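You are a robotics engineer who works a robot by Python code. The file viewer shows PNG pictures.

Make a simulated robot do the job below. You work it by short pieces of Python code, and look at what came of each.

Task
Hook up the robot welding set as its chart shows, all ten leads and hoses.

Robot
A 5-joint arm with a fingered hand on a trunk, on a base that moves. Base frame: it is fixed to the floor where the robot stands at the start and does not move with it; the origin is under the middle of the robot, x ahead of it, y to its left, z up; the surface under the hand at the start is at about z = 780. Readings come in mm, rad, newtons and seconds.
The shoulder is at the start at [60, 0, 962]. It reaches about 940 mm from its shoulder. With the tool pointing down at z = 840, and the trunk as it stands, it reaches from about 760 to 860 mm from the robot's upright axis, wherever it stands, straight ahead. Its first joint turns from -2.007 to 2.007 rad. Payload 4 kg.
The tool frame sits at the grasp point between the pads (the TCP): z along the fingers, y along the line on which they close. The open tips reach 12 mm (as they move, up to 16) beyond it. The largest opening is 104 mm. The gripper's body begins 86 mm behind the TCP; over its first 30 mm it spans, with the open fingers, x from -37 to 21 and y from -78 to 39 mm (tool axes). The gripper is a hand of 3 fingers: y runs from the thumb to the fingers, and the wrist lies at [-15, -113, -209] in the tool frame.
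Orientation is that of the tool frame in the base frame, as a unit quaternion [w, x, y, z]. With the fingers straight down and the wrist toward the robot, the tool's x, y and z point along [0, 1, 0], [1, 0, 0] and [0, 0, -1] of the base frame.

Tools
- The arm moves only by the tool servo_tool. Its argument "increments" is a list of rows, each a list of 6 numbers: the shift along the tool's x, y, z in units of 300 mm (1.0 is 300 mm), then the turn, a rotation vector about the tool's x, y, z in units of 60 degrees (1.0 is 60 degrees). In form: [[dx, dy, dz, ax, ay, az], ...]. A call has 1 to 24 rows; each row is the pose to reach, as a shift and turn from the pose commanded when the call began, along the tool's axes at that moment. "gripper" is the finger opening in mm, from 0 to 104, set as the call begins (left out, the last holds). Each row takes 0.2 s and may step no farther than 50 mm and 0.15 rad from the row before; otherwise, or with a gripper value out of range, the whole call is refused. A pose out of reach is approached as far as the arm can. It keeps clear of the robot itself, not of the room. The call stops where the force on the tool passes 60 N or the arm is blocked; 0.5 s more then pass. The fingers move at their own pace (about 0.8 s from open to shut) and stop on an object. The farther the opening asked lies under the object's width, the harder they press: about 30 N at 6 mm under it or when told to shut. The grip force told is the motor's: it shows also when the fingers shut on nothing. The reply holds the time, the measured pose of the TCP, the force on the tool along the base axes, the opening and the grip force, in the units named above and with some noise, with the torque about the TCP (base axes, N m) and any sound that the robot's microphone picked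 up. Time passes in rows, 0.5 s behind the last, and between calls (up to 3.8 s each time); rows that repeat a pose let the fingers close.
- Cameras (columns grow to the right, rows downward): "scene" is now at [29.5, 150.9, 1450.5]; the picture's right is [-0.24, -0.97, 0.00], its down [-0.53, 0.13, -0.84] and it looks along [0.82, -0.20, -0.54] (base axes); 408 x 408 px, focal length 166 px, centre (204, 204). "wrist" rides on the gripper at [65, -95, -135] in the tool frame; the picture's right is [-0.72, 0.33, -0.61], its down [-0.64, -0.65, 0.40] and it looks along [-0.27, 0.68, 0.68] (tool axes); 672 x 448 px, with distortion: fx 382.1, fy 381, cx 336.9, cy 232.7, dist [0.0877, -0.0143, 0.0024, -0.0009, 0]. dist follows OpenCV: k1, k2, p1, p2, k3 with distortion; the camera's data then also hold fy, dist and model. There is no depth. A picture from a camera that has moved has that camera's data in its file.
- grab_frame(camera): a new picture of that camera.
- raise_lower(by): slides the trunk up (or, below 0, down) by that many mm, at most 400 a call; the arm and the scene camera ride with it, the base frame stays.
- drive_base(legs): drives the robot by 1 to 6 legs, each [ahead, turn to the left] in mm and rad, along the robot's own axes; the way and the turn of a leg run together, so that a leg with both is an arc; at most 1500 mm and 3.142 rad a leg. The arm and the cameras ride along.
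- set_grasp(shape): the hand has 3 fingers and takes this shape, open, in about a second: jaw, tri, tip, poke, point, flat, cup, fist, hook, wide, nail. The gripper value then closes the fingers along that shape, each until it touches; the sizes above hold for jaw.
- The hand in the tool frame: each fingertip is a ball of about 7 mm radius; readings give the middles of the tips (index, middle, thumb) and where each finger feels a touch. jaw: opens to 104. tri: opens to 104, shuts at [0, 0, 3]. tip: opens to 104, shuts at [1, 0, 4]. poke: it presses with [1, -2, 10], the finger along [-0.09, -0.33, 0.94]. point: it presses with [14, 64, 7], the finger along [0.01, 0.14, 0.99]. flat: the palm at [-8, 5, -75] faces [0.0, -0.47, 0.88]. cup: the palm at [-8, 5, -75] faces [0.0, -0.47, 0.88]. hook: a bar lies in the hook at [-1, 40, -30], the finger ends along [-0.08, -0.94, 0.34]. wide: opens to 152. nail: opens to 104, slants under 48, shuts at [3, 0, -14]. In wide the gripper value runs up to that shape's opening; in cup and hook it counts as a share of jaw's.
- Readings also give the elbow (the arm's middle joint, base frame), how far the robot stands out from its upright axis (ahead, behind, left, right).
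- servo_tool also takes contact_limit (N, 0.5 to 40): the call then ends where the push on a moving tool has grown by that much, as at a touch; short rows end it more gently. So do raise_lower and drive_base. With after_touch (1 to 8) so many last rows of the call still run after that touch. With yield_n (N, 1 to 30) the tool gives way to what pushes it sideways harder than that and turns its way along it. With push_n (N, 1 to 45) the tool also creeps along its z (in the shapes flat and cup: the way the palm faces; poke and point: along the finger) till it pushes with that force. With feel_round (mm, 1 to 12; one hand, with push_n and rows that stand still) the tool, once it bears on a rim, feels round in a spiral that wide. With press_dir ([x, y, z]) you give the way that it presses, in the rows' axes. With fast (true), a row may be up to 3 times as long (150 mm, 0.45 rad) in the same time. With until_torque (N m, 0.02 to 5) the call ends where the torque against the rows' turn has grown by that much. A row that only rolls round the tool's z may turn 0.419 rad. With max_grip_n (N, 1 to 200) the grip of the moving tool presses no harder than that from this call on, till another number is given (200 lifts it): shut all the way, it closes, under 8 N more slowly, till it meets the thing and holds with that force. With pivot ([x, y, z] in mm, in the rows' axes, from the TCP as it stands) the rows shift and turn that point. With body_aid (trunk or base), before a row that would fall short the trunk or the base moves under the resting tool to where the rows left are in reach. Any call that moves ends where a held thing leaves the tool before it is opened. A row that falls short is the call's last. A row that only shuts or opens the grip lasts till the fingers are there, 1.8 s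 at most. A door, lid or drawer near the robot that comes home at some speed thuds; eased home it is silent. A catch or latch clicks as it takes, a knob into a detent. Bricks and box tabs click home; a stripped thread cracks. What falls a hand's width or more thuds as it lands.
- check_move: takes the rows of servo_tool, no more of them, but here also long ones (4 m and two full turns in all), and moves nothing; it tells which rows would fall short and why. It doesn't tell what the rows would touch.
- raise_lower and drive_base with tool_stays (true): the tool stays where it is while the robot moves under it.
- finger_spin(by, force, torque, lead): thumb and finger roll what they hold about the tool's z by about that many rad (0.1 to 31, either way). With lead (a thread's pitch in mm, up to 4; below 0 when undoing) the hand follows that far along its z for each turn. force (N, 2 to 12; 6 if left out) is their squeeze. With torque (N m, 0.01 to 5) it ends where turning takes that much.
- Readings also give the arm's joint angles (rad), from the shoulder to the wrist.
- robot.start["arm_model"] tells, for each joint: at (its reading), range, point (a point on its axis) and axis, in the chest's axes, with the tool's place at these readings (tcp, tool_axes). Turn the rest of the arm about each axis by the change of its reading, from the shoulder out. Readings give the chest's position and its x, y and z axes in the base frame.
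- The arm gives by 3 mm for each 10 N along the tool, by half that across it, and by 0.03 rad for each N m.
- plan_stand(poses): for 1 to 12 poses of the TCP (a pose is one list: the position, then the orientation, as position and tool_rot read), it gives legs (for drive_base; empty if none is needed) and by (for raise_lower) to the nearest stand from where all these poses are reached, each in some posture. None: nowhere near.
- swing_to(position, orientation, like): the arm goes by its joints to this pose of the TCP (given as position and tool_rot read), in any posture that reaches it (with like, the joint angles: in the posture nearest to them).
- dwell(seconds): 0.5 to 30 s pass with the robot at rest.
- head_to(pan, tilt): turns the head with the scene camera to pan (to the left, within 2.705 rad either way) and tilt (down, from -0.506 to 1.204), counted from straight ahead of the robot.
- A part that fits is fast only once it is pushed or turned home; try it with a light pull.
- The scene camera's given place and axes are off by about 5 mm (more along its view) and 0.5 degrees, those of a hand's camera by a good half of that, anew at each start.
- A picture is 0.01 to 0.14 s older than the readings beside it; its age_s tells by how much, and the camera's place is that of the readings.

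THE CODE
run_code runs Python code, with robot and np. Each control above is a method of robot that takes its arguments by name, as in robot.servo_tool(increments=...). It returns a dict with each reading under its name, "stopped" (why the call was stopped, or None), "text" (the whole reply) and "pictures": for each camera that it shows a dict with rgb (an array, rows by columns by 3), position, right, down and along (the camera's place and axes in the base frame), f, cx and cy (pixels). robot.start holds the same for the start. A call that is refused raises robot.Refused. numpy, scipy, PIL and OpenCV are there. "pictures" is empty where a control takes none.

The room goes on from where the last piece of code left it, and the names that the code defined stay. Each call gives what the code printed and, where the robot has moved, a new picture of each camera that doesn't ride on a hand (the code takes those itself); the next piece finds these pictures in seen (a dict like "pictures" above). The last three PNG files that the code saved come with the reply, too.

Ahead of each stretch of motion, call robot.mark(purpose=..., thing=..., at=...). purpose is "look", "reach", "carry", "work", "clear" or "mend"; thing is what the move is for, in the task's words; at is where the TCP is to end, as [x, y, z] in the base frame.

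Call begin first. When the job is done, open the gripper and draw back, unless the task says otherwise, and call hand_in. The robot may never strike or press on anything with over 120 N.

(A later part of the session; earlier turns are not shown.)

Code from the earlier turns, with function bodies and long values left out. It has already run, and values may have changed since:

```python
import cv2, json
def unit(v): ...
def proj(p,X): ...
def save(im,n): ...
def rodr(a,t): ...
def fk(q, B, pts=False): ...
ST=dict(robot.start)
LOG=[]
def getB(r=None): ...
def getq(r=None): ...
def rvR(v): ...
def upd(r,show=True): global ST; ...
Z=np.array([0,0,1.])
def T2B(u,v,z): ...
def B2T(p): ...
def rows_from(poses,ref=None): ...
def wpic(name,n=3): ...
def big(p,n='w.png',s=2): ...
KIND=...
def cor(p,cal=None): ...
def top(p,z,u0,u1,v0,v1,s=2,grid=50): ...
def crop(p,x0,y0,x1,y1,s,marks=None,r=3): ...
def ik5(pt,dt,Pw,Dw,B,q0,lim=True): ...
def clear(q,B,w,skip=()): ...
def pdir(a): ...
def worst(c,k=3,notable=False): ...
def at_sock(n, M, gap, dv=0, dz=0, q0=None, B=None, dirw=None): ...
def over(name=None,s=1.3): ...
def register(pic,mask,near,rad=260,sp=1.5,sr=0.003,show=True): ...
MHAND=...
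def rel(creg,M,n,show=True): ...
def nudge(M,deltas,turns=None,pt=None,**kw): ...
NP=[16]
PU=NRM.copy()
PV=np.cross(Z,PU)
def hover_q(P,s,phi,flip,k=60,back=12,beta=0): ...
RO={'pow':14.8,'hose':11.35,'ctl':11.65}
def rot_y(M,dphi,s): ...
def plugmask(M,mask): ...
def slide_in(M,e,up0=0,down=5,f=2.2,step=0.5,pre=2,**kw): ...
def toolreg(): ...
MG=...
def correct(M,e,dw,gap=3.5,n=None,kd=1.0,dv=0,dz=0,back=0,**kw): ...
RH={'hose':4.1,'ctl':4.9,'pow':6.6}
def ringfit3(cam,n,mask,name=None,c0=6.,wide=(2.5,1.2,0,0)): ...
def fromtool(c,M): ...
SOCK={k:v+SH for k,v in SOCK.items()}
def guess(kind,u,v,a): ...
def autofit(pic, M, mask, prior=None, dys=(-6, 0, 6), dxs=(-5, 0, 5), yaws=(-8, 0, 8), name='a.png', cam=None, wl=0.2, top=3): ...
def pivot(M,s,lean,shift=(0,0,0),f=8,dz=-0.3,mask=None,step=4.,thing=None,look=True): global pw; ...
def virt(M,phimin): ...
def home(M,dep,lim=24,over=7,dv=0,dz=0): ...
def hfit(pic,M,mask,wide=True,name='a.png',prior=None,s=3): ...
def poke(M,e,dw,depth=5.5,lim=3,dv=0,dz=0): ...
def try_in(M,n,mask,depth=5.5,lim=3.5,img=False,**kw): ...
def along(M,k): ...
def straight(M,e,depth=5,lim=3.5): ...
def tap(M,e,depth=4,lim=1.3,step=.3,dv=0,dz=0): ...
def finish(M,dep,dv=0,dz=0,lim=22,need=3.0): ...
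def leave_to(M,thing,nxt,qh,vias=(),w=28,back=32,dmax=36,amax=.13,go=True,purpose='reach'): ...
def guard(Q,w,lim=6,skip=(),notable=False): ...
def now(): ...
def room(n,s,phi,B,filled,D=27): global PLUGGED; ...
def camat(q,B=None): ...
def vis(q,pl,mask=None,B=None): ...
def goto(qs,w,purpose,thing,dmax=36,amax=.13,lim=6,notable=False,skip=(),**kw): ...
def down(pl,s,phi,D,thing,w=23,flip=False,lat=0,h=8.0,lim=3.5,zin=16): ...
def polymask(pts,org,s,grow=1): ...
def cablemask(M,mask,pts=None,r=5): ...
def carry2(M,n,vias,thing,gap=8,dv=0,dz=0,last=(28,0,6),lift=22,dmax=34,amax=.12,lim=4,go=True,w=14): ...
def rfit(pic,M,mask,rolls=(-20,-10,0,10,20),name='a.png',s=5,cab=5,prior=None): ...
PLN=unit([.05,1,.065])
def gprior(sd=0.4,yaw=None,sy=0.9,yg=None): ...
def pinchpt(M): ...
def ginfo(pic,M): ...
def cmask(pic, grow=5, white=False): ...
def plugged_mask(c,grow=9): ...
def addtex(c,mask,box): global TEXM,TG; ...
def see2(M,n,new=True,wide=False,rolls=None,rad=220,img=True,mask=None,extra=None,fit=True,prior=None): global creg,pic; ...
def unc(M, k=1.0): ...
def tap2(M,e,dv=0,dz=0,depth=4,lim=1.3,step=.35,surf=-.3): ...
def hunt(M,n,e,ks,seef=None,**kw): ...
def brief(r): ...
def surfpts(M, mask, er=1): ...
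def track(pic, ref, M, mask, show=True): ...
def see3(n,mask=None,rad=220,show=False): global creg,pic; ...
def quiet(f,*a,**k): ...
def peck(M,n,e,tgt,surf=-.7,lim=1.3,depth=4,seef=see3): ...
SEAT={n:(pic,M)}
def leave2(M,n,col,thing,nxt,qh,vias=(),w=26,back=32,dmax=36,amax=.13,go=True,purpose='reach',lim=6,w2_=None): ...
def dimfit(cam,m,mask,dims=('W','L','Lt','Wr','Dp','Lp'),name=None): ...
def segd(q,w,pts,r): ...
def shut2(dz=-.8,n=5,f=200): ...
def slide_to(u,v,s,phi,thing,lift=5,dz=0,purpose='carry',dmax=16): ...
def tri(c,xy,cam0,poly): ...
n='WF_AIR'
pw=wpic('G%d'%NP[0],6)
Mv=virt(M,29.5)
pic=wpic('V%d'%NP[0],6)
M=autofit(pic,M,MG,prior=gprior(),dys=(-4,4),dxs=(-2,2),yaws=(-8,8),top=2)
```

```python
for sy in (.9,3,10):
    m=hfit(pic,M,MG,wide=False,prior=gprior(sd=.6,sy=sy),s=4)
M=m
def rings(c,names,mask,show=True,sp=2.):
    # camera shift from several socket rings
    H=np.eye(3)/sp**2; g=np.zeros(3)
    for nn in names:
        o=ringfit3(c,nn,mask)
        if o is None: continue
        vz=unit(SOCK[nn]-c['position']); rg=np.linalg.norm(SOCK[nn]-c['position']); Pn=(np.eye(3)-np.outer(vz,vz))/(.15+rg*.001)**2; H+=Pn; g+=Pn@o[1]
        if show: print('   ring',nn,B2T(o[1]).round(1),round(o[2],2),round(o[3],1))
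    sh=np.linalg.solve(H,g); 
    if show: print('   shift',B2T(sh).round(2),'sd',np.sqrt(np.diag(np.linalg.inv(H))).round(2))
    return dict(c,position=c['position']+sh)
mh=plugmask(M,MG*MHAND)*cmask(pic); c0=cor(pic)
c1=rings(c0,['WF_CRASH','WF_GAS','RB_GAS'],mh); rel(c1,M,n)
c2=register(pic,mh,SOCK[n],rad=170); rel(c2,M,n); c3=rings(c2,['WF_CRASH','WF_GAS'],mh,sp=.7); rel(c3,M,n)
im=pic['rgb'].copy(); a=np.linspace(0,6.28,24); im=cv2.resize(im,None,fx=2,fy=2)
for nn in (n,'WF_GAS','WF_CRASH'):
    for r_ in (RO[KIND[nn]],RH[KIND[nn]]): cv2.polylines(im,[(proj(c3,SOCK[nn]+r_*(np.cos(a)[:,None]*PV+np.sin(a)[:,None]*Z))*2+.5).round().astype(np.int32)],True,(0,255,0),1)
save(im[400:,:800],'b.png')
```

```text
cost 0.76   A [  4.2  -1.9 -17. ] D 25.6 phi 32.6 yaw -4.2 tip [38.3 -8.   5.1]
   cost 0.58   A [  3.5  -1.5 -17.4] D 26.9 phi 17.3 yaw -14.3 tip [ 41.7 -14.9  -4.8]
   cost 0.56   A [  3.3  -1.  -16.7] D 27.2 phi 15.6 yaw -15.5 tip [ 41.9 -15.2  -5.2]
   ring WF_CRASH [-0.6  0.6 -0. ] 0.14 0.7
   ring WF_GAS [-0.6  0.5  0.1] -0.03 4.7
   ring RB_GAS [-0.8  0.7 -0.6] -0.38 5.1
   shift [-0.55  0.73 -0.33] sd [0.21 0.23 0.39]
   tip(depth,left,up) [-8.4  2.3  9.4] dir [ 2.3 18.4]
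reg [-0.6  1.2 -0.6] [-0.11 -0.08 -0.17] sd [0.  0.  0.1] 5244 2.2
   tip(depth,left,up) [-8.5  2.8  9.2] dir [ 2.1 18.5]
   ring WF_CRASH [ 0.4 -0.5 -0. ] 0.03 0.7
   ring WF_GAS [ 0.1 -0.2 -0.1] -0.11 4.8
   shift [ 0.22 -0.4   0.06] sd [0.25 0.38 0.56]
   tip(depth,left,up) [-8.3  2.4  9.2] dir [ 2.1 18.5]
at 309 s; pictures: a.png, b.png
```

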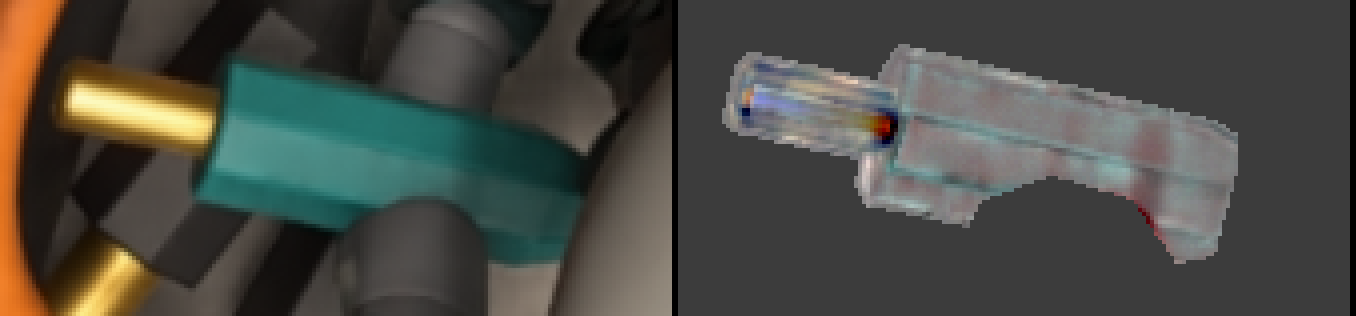

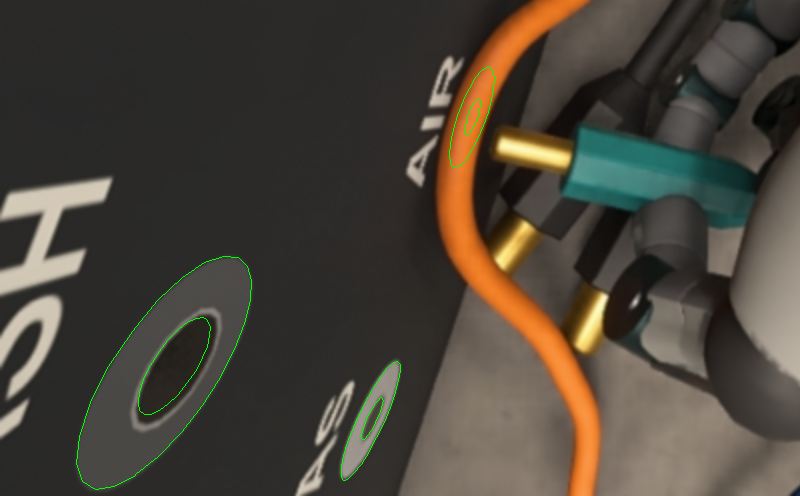

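```python
print(LOG[-1]['fingertips'],M[1].round(3))
for el in (0,4,8,12,16):
    dirw=PU*np.cos(np.radians(el))+Z*np.sin(np.radians(el)); o=[]
    for dep in (4,15.5):
        q,e_=at_sock(n,M,-dep,q0=getq(),dirw=dirw); o.append(worst(clear(q,getB(),10),1))
    print(el,o,q.round(2))
for az in (-8,8):
    q,e_=at_sock(n,M,-4,q0=getq(),dirw=pdir(az)); print('az',az,worst(clear(q,getB(),10),1))
print(worst(clear(getq(),getB(),10),2))
for g_ in ({},dict(g=1.5,c0=5),dict(c0=7)):
  for m0 in (M,along(M,-3),along(M,3)):
    FITKW=g_; m=hfit(pic,m0,MG,wide=False,prior=gprior(sd=.6,sy=20),name=None)
FITKW={}
```

```text
[[6.3, 6.7, -12.4], [-7.8, -2.0, -58.2], [1.5, -11.1, -15.1]] [ 0.903 -0.334  0.269]
0 [[('WF', -17.5, 54)], [('chart', -19.0, 54)]] [-0.03  1.23  1.5   0.4   2.01]
4 [[('WF', -16.7, 54)], [('WF', -16.7, 54)]] [-0.03  1.23  1.55  0.28  2.01]
8 [[('WF', -14.9, 54)], [('WF', -16.7, 54)]] [-0.03  1.22  1.6   0.17  2.01]
12 [[('WF', -3.2, 54)], [('WF', -14.7, 54)]] [-0.03  1.23  1.64  0.05  2.01]
16 [[('WF', 8.5, 54)], [('WF', -3.0, 54)]] [-0.03  1.24  1.67 -0.06  2.01]
az -8 [('WF', -17.5, 54)]
az 8 [('WF', -17.4, 54)]
[('WF', 29.2, 54), ('table', 29.7, 19)]
   cost 0.56   A [  3.3  -1.  -16.7] D 27.2 phi 15.5 yaw -15.5 tip [ 41.9 -15.3  -5.2]
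   cost 0.56   A [  3.3  -1.  -16.7] D 27.2 phi 15.6 yaw -15.5 tip [ 41.9 -15.2  -5.2]
   cost 0.56   A [  3.3  -0.9 -16.7] D 27.2 phi 15.5 yaw -15.5 tip [ 41.9 -15.3  -5.2]
   cost 0.42   A [  3.3  -0.9 -16.5] D 27.2 phi 15.4 yaw -15.6 tip [ 41.9 -15.2  -5.2]
   cost 0.41   A [  3.3  -0.9 -16.5] D 27.2 phi 15.4 yaw -15.6 tip [ 41.9 -15.2  -5.2]
   cost 0.42   A [  3.3  -0.9 -16.5] D 27.2 phi 15.3 yaw -15.7 tip [ 42.  -15.2  -5.2]
   cost 0.27   A [  3.3  -0.9 -16.7] D 27.3 phi 15.4 yaw -15.6 tip [ 42.  -15.3  -5.3]
   cost 0.27   A [  3.3  -0.9 -16.6] D 27.3 phi 15.3 yaw -15.7 tip [ 42.  -15.3  -5.3]
   cost 0.27   A [  3.3  -0.9 -16.6] D 27.2 phi 15.3 yaw -15.6 tip [ 42.  -15.3  -5.3]
at 309 s; pictures: none, as the robot has not moved
```

```python
S=over(); save(crop(S,150,240,300,390,8),'s.png')
```

```text
at 309 s; pictures: o2.png, s.png
```

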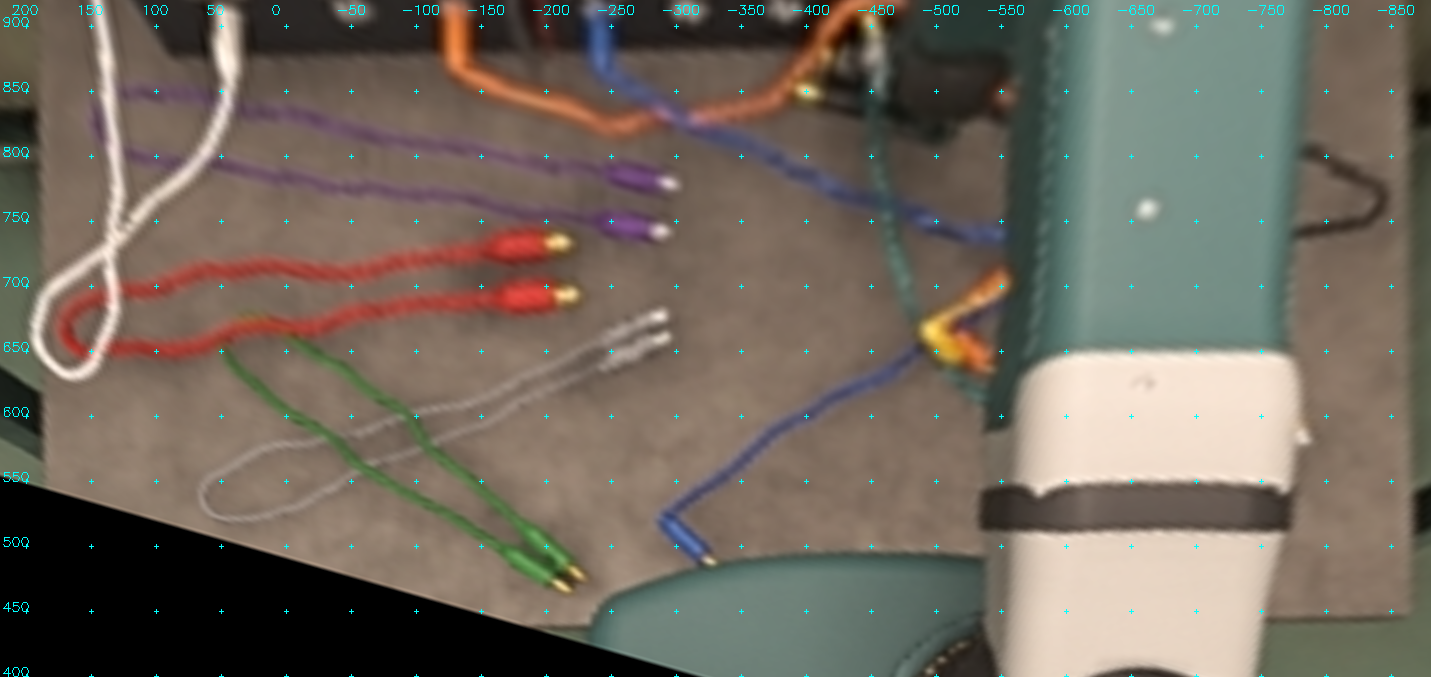

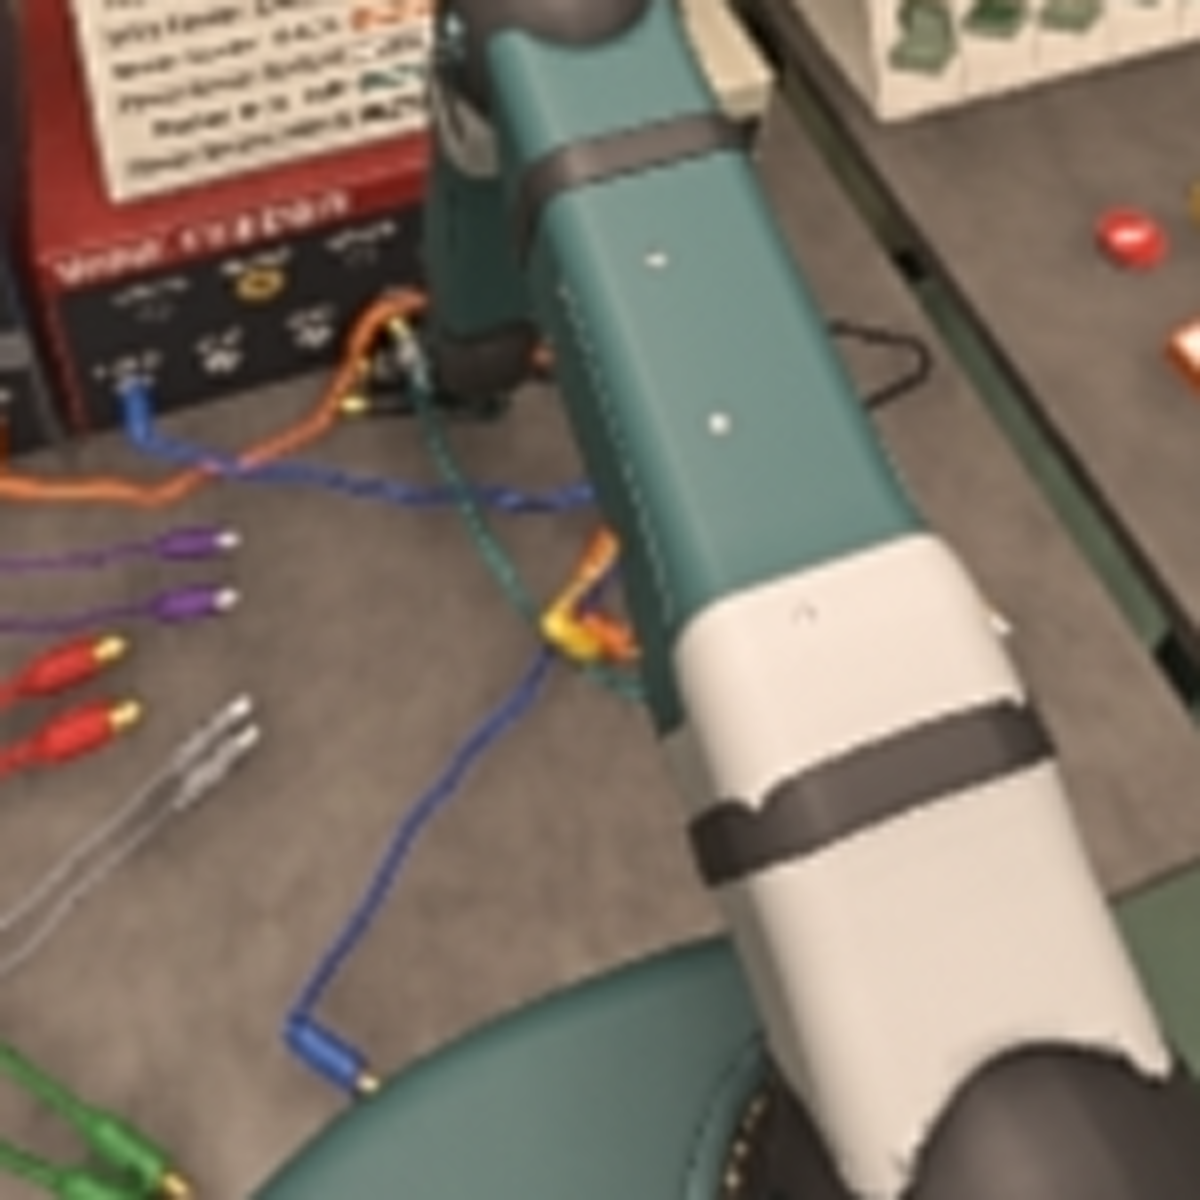

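```python
p,R_,e=rel(c3,M,n); d=R_@M[1]; dw=np.degrees([d@PV,d[2]])
correct(M,e,np.array([dw[0],2.]),gap=3.0,kd=1,dz=-2)
```

```text
tip(depth,left,up) [-8.3  2.4  9.2] dir [ 2.1 18.5]
t 310.3 stop None T [ 840.2 -434.2  809. ] F [ 0.4 -0.5 -0.8] w 2.5 ff 13.1 q [-0.04  1.23  1.75 -0.14  2.01]
    touch: [[5.6, 5.9, -13.0], -, [3.2, -8.7, -12.8]]
    [('table', 18.4, 2), ('WF', 19.7, 54)]
at 310 s; pictures: scene
```

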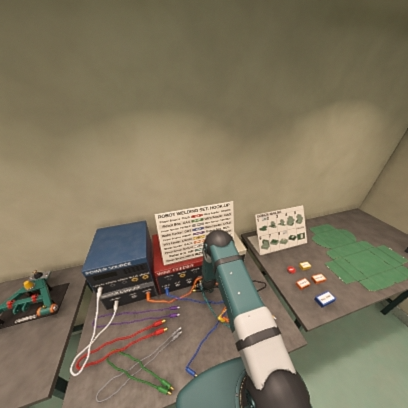

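```python
def seep(M,n,others=(),mask=None,img=True,sy=6,rad=170,wide=False,new=True,show=False):
    global pic,creg
    if new: NP[0]+=1; pic=wpic('V%d'%NP[0],6)
    mask=MG if mask is None else mask; M=hfit(pic,M,mask,wide=wide,name='a.png' if img else None,prior=gprior(sd=.5,sy=sy),s=3)
    mh=plugmask(M,mask*MHAND)*cmask(pic)*plugged_mask(cor(pic)); c=register(pic,mh,SOCK[n],rad=rad,show=show); creg=rings(c,others,mh,sp=.7,show=show) if others else c
    p,R,e=rel(creg,M,n); d=R@M[1]; return M,e,np.degrees([d@PV,d[2]])
M,e,dw=seep(M,n,['WF_CRASH','WF_GAS'],wide=True,show=True); save(crop(pic,150,220,420,420,4),'w.png'); print(unc(M))
```

```text
cost 0.66   A [  3.6  -1.1 -17.2] D 27.0 phi 17.6 yaw -10.7 tip [ 42.7 -11.9  -4.4]
reg [ 1.5 -0.6  0.9] [-0.12 -0.13 -0.28] sd [0.  0.  0.1] 4463 2.9
   ring WF_CRASH [ 0.3 -0.5 -0.1] 0.04 0.8
   ring WF_GAS [ 0.1 -0.4 -0.2] 0.02 5.7
   shift [ 0.22 -0.48 -0.06] sd [0.22 0.39 0.56]
   tip(depth,left,up) [-3.2 -0.6 -4. ] dir [-2.8 12.5]
[ 0.283  0.157 -1.239]
at 310 s; pictures: a.png, w.png
```

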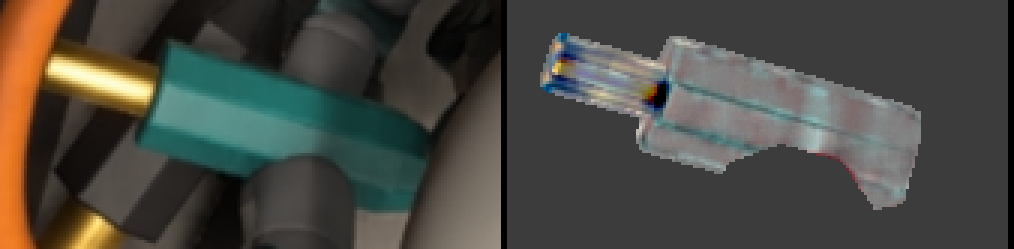

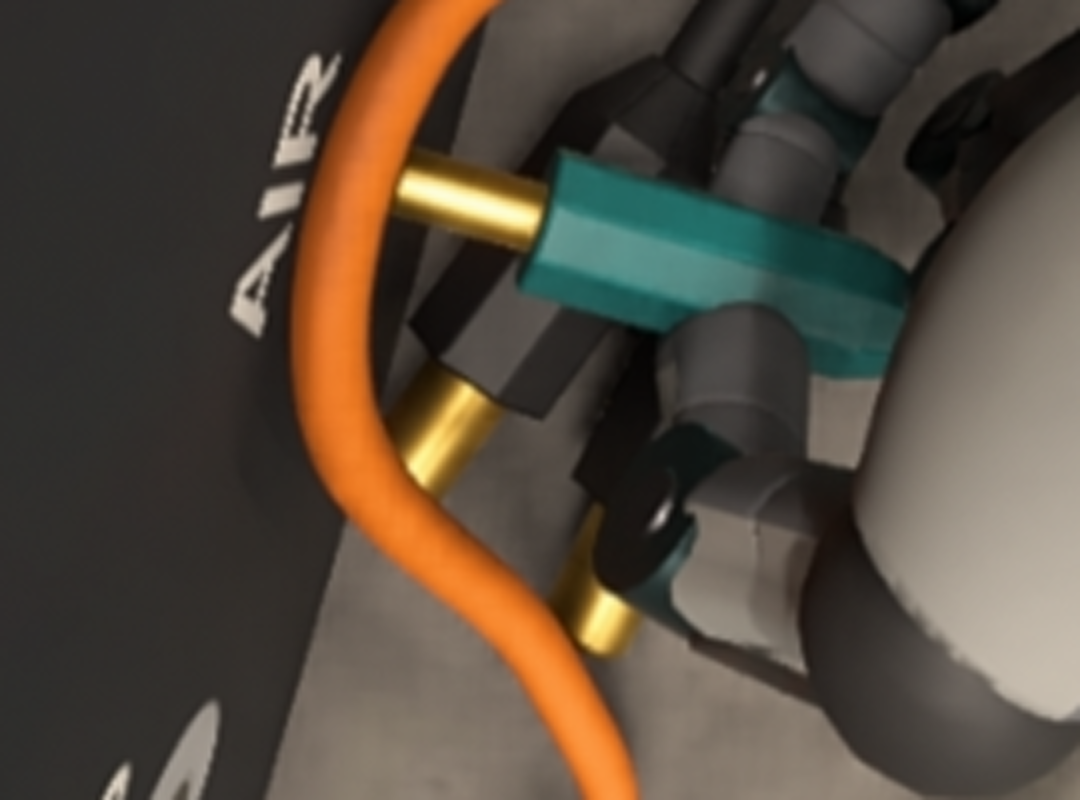

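```python
def omask(pic,grow=5):
    x=cv2.GaussianBlur(pic['rgb'],(0,0),.8).astype(float); r,g,b=x[...,0],x[...,1],x[...,2]; m=((r>90)&(g<.68*r)&(g>.3*r)&(b<.45*r)).astype(np.uint8)
    m=cv2.morphologyEx(m,cv2.MORPH_OPEN,np.ones((7,7),np.uint8)); return (cv2.dilate(m,np.ones((grow,grow),np.uint8))==0).astype(np.uint8)
om=omask(pic)
for m0 in (M,along(M,-3),along(M,3)): M,e,dw=seep(m0,n,['WF_CRASH','WF_GAS'],mask=MG*om,new=False,sy=15)
```

```text
cost 0.61   A [  3.6  -1.4 -17.9] D 27.6 phi 16.2 yaw -11.7 tip [ 43.3 -13.   -5.9]
   tip(depth,left,up) [-3.2 -0.8 -2. ] dir [-3. 14.]
   cost 0.61   A [  3.6  -1.5 -17.9] D 27.5 phi 16.3 yaw -11.6 tip [ 43.3 -13.   -5.9]
   tip(depth,left,up) [-3.2 -0.8 -2.1] dir [-3.  13.9]
   cost 0.61   A [  3.6  -1.4 -17.9] D 27.5 phi 16.2 yaw -11.6 tip [ 43.3 -13.   -5.9]
   tip(depth,left,up) [-3.2 -0.8 -2. ] dir [-3. 14.]
at 310 s; pictures: a.png
```

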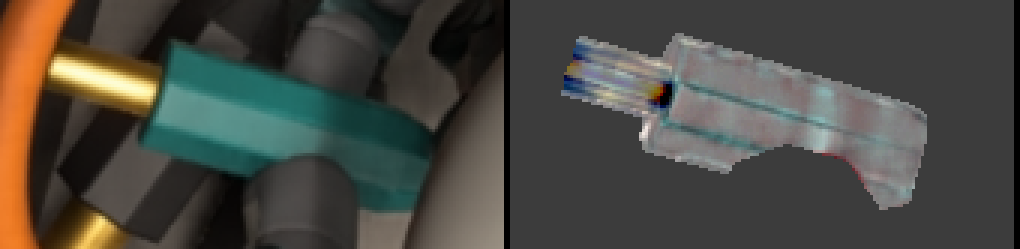

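```python
slide_in(M,e,up0=0,down=-9,f=2.0,step=.5)
M,e,dw=seep(M,n,['WF_CRASH','WF_GAS'],mask=MG*omask(wpic('tmp',1)),wide=True,sy=15); save(crop(pic,150,220,420,420,4),'w.png')
```

```text
t 315.0 stop None T [ 843.8 -433.6  817.7] F [-3.   0.5 -0.6] w 3.4 ff 22.9 q [-0.04  1.21  1.75 -0.13  2.01]
    touch: [[4.5, 6.7, -14.2], -, [2.7, -9.3, -15.2]]
   moved [3.1 0.1 8.6] depth about -0.1
   cost 0.64   A [  3.4  -1.1 -16.8] D 25.9 phi 16.6 yaw -5.2 tip [42.6 -7.7 -5. ]
   tip(depth,left,up) [-0.6 -3.2  2.6] dir [-7.8 10. ]
at 315 s; pictures: scene, a.png, w.png
```

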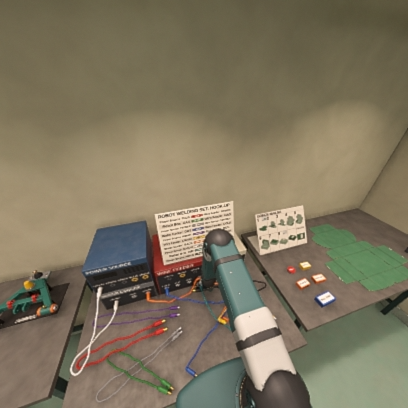

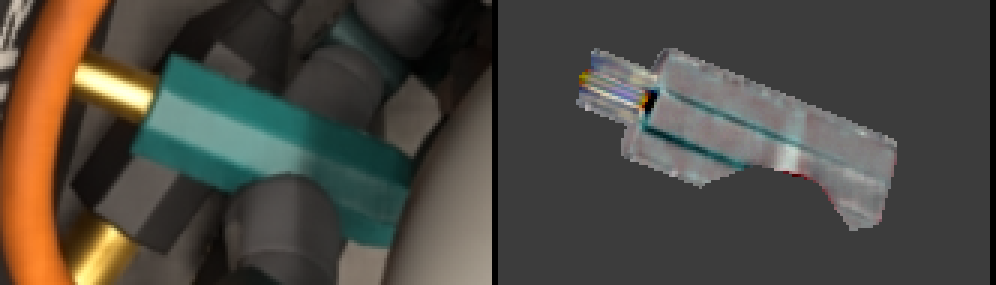

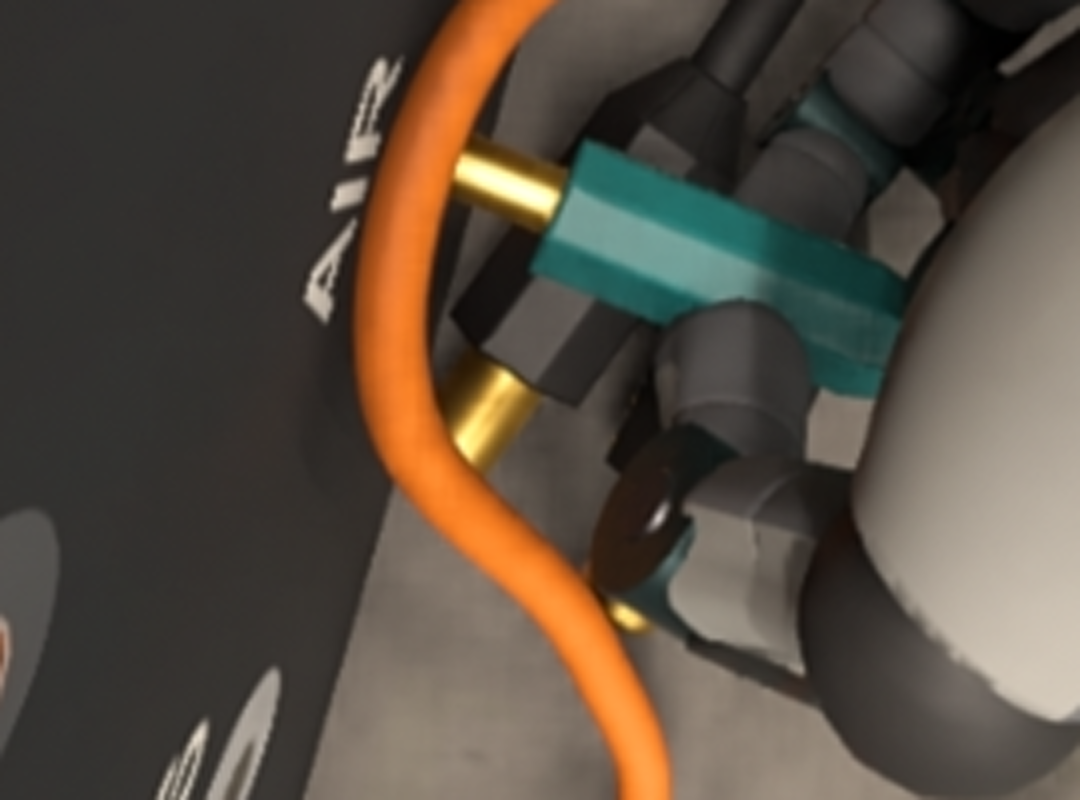

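```python
quiet(nudge,M,[(-1.5,0,0)]); e[0]-=1.5
correct(M,e,np.array([dw[0],1.]),gap=2.6,kd=1,dz=0)
```

```text
t 316.8 stop None T [ 841.3 -435.9  815.8] F [-0.9  0.9 -0.5] w 2.7 ff 13.4 q [-0.02  1.21  1.74 -0.1   1.87]
    touch: [[4.8, 5.2, -13.7], -, [2.9, -8.9, -13.9]]
    [('WF', 12.9, 54), ('table', 26.9, 2)]
at 317 s; pictures: scene
```

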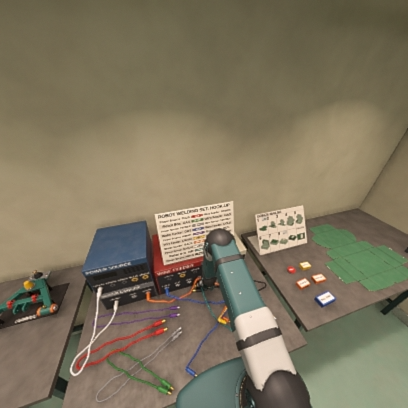

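```python
om=omask(wpic('tmp',2)); M,e,dw=seep(M,n,['WF_CRASH','WF_GAS'],mask=MG*om,wide=True,sy=15); save(crop(pic,150,220,420,420,4),'w.png')
for m0 in (along(M,-3),along(M,3)): seep(m0,n,['WF_CRASH','WF_GAS'],mask=MG*om,new=False,sy=15,img=False)
print(ST['finger_force'],LOG[-1]['fingertips'])
```

```text
cost 0.6   A [  3.1  -1.3 -16.1] D 26.7 phi 14.6 yaw -3.9 tip [43.6 -6.8 -5.5]
   tip(depth,left,up) [-1.4 -0.6 -0.1] dir [-2.9  9.5]
   cost 0.61   A [  3.2  -1.5 -16.4] D 26.4 phi 15.8 yaw -3.0 tip [43.2 -6.4 -4.9]
   tip(depth,left,up) [-1.5 -0.5 -0.8] dir [-2.8  8.1]
   cost 0.6   A [  3.1  -1.3 -16.1] D 26.7 phi 14.7 yaw -3.8 tip [43.5 -6.8 -5.4]
   tip(depth,left,up) [-1.4 -0.6 -0.1] dir [-2.9  9.4]
13.4 [[3.5, 7.2, -12.8], [-7.6, -1.3, -60.5], [2.9, -11.6, -15.7]]
at 317 s; pictures: a.png, w.png
```

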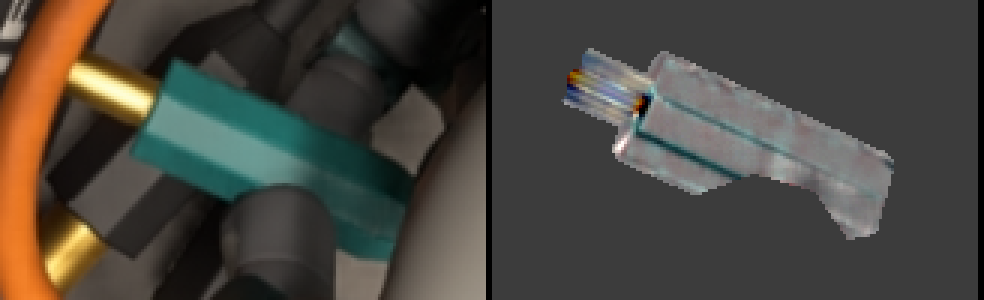

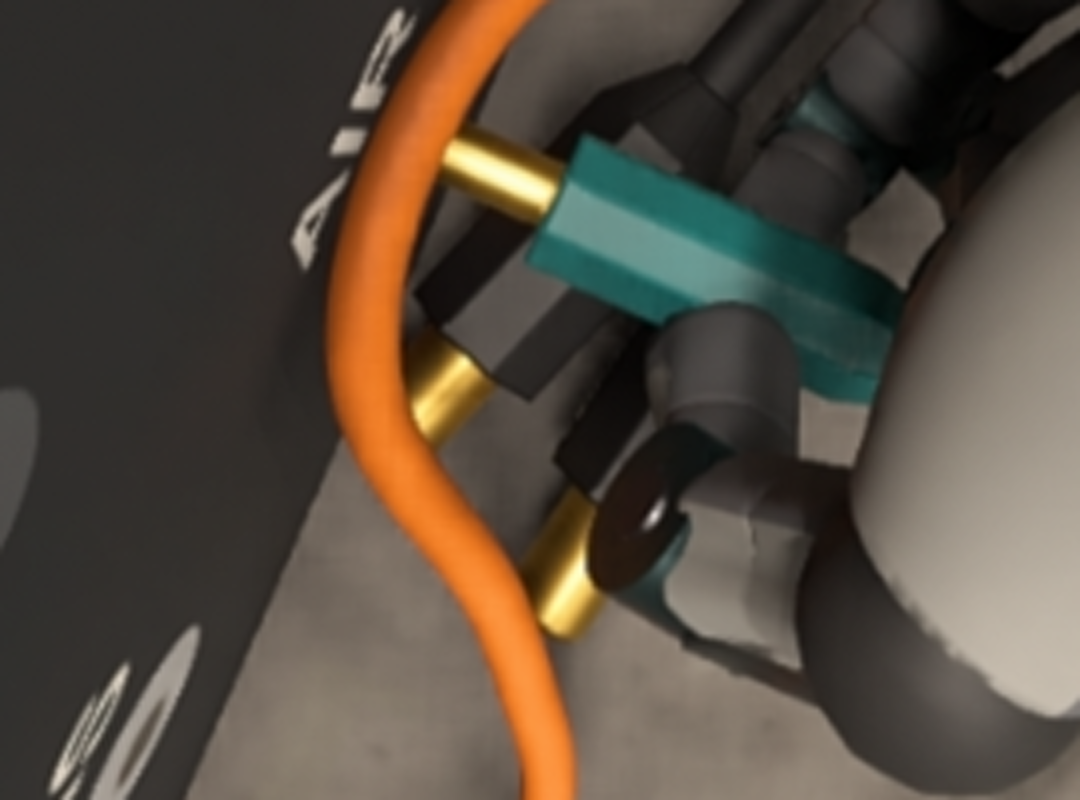

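```python
M,e,dw=seep(along(M,.3),n,['WF_CRASH','WF_GAS'],mask=MG*om,new=False,sy=3,img=False); REF=[pic,M]; TAPS=[]
def mkseet(others,mask,rad=170):
    def f(n):
        global pic,creg
        NP[0]+=1; pic=wpic('V%d'%NP[0],5); M=track(pic,REF[0],REF[1],mask,True)
        mh=plugmask(M,mask*MHAND)*cmask(pic)*plugged_mask(cor(pic)); c=register(pic,mh,SOCK[n],rad=rad,show=False); creg=rings(c,others,mh,sp=.7,show=False) if others else c
        p,R,e=rel(creg,M,n); d=R@M[1]; return M,e,np.degrees([d@PV,d[2]])
    return f
sf=mkseet(['WF_CRASH','WF_GAS'],MG*omask(pic,15))
M,e,dw,ok=peck(M,n,e,(0.1,.2),surf=-.4,seef=sf,depth=3.5); print(ok)
```

```text
cost 0.6   A [  3.1  -1.3 -16.1] D 26.5 phi 15.3 yaw -3.4 tip [43.4 -6.5 -5. ]
   tip(depth,left,up) [-1.4 -0.5 -0.6] dir [-2.9  8.8]
   track [ 0.03 -0.03  0.15  0.01] res 0.51 tip [43.4 -6.5 -5.1]
   tip(depth,left,up) [-2.3 -0.1 -0.6] dir [-3.   8.8]
    None ff 13.9
   track [-0.71  0.15 -0.79  1.24] res 1.12 tip [42.6 -6.4 -4.8]
   tip(depth,left,up) [2.3 0.2 0.9] dir [-2.4  8.2]
True
at 320 s; pictures: scene
```

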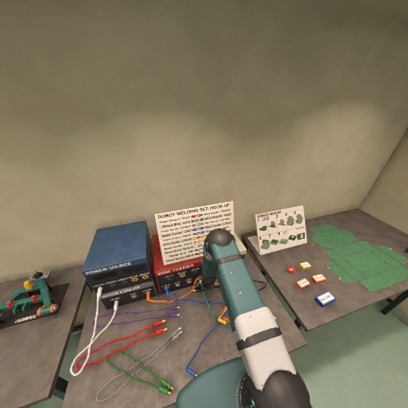

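```python
def square(M,n,phi,f=4,nr=6):
    s=np.sign(M[1][0]); ph=np.degrees(np.arcsin(M[1][2])); dt=rodr(PLN,-s*np.radians(max(0,phi-ph)))@M[1]
    p,R=toolreg(); A=pinchpt(M); d=R@M[1]; L=-((p+R@A-SOCK[n])@PU); o=-d*L/(d@PU)
    B=getB(); q=getq(); p0,R0=fk(q,B); a0=p0+R0@A; d0=R0@dt; d1=R0@R.T@PU; out=[]
    for x in list((1-np.cos(np.linspace(0,np.pi,nr+1)[1:]))/2)+[1]:
        q,er=ik5(A,dt,a0+x*(-PV*(o@PV)-Z*o[2]),d0*(1-x)+d1*x,B,q); out.append(fk(q,B))
    qh,er=ik5(A,dt,out[-1][0]+out[-1][1]@A+PU*(M[3]['Lp']-2),d1,B,q)
    print('   swing',np.round([-o@PV,-o[2]],1),'turn',np.degrees(np.arccos(min(1,d0@d1))).round(1),'home room',worst(clear(qh,B,12),2))
    r=upd(robot.servo_tool(increments=rows_from(out,(p0,R0)),push_n=f,press_dir=[float(x) for x in R0.T@PU]),False); brief(r)
    p1,R1=fk(getq(),B); Rr=rvR(np.cross(M[1],dt)); return (A+dt*((M[0]-A)@M[1]),dt,Rr@M[2],M[3]),(p1+R1@A-a0)@PU
M,dd=square(M,n,30); print(dd)
NP[0]+=1; pic=wpic('V%d'%NP[0],4); save(crop(pic,150,220,420,420,4),'w.png')
```

```text
swing [-1.6  5.6] turn 7.3 home room [('WF', 5.6, 54), ('RB', 27.2, 54)]
t 321.9 stop None T [ 849.3 -436.4  823.2] F [-3.2  1.5 -4.9] w 1.9 ff 29.8 q [-0.03  1.2   1.75 -0.12  2.  ]
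    touch: [[3.4, 5.0, -12.6], [-12.0, 4.5, -30.2], [2.4, -7.6, -13.0]]
3.0229643346571744
at 322 s; pictures: scene, w.png
```

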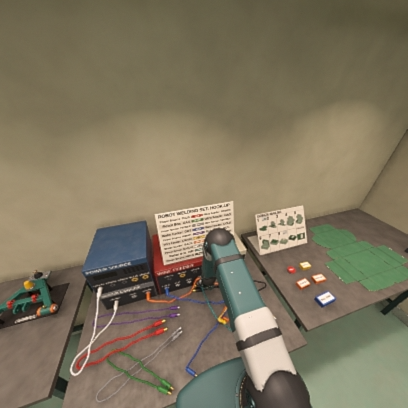

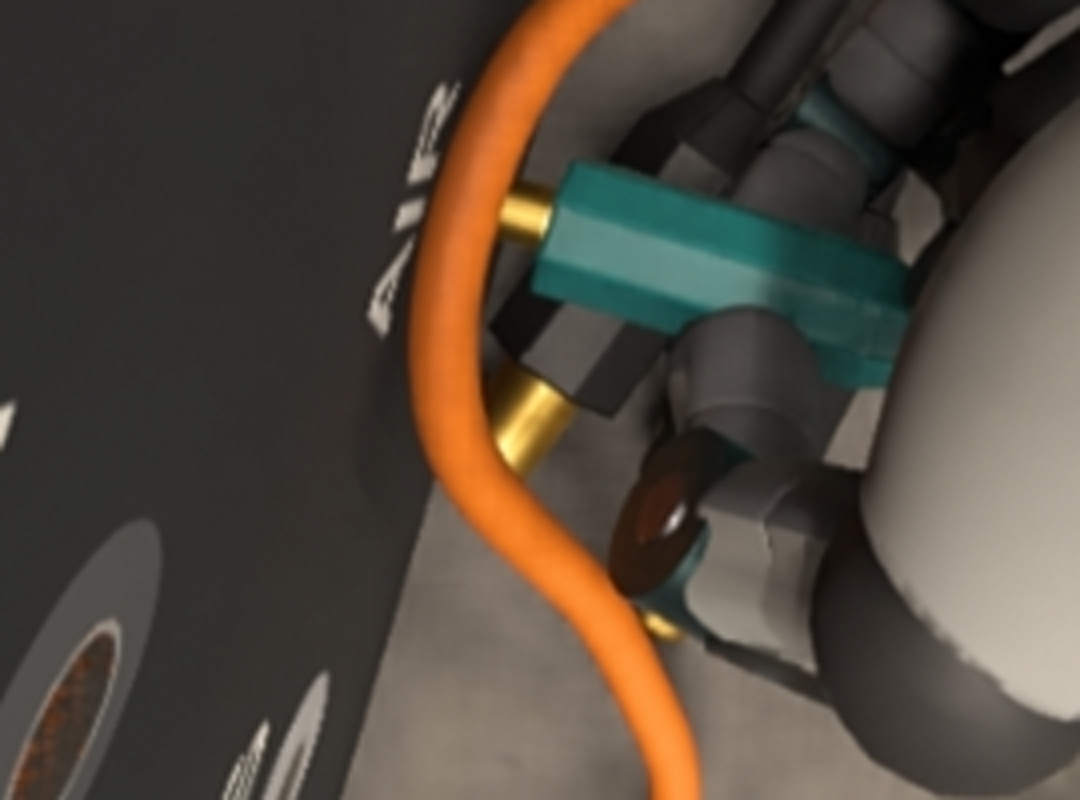

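```python
h,dep=home(M,5,lim=20,over=5,dv=.3,dz=-1.2); print(h)
NP[0]+=1; pic=wpic('V%d'%NP[0],4); save(crop(pic,150,220,420,420,4),'w.png')
```

```text
t 323.7 stop None T [ 861.6 -434.9  821.3] F [-11.4   1.6  -4.6] w 1.9 ff 30.6 q [-0.03  1.21  1.7  -0.09  2.  ]
    touch: [[4.3, 5.9, -12.9], [-12.3, 4.0, -29.3], [0.7, -8.7, -13.7]]
    heard: snap
   depth about 17.1
snap
at 324 s; pictures: scene, w.png
```

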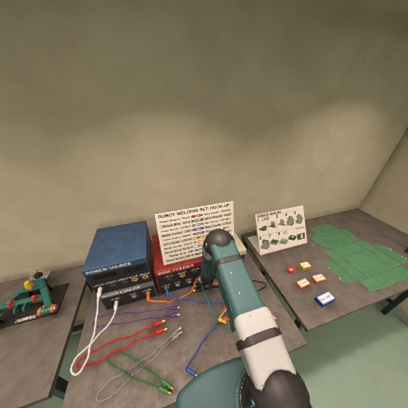

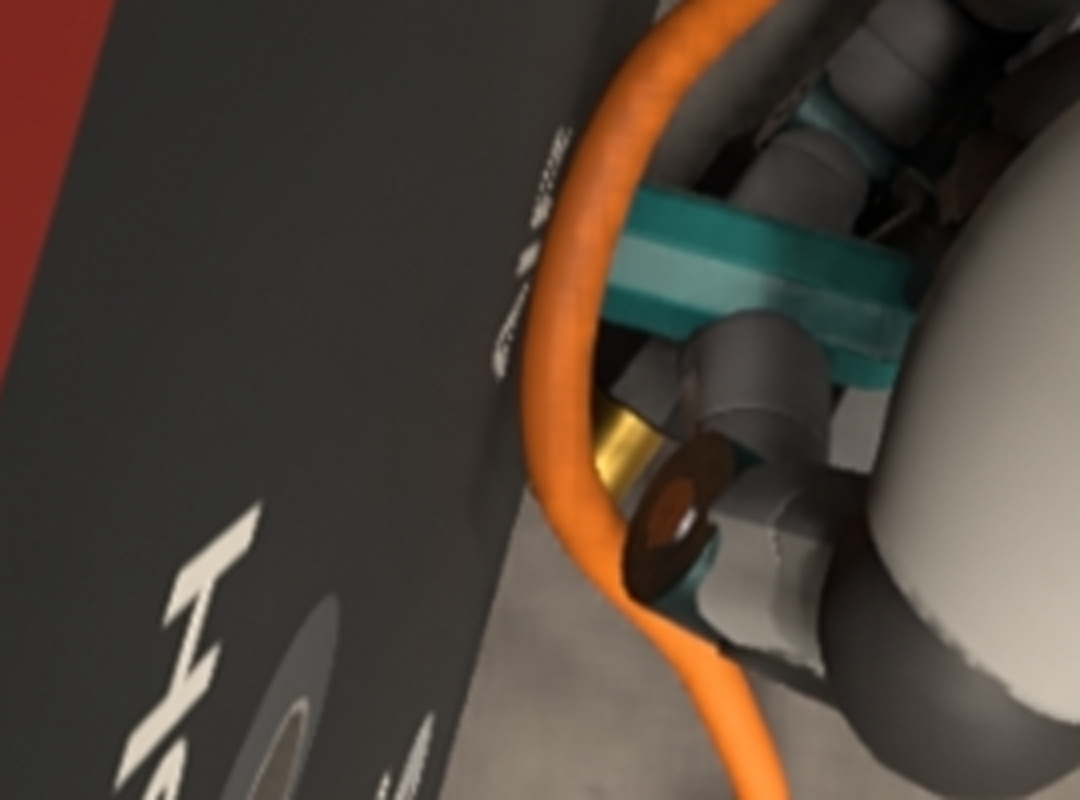

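```python
SEAT[n]=(pic,M)
pl=guess('hose',648,-520,-130); P=pl[0]-pl[1]*26; qh=hover_q(P,-1,-20,False,66,0); print(B2T(fk(qh,getB())[0]),qh.round(2),vis(qh,pl))
leave2(M,n,'teal','teal hose plug','orange hose plug',qh,[],w=24,back=40,w2_=23)
```

```text
[ 640.013 -531.42   835.392] [ 0.28  1.27  2.38 -1.23  0.54] (0.0, [296.0, 346.0])
release [('WF', 2.6, (54, 0)), ('RB', 25.5, (54, 5)), ('table', 27.7, (2, 0))]
path [('table', 40.6, (2, 0)), ('WF_AIR', 126.8, (24, 0)), ('RB_AIR', 135.5, (6, 0))]
t 328.8 stop None T [ 720.  -505.8  825.4] F [-1.4 -0.4  0.6] w 24.8 ff 0.0 q [ 0.17  1.14  2.15 -0.54  1.36]
path [('table', 40.1, (0, 3)), ('WF_AIR', 123.3, (24, 0)), ('RB_AIR', 129.5, (6, 0))]
t 330.8 stop None T [ 640.4 -531.8  835.5] F [-0.1  0.3 -0.7] w 24.5 ff 0.1 q [ 0.28  1.27  2.38 -1.23  0.55]
at 331 s; pictures: scene
```

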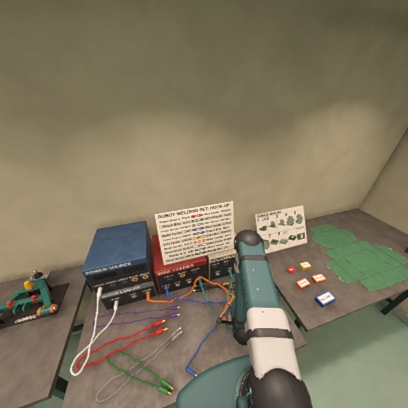

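```python
NP[0]+=1; pw=wpic('H%d'%NP[0]); big(pw); save(top(cor(pw),790,560,760,-620,-420,4,25),'b.png'); now()
```

```text
[05:49]
at 331 s; pictures: w.png, b.png
```

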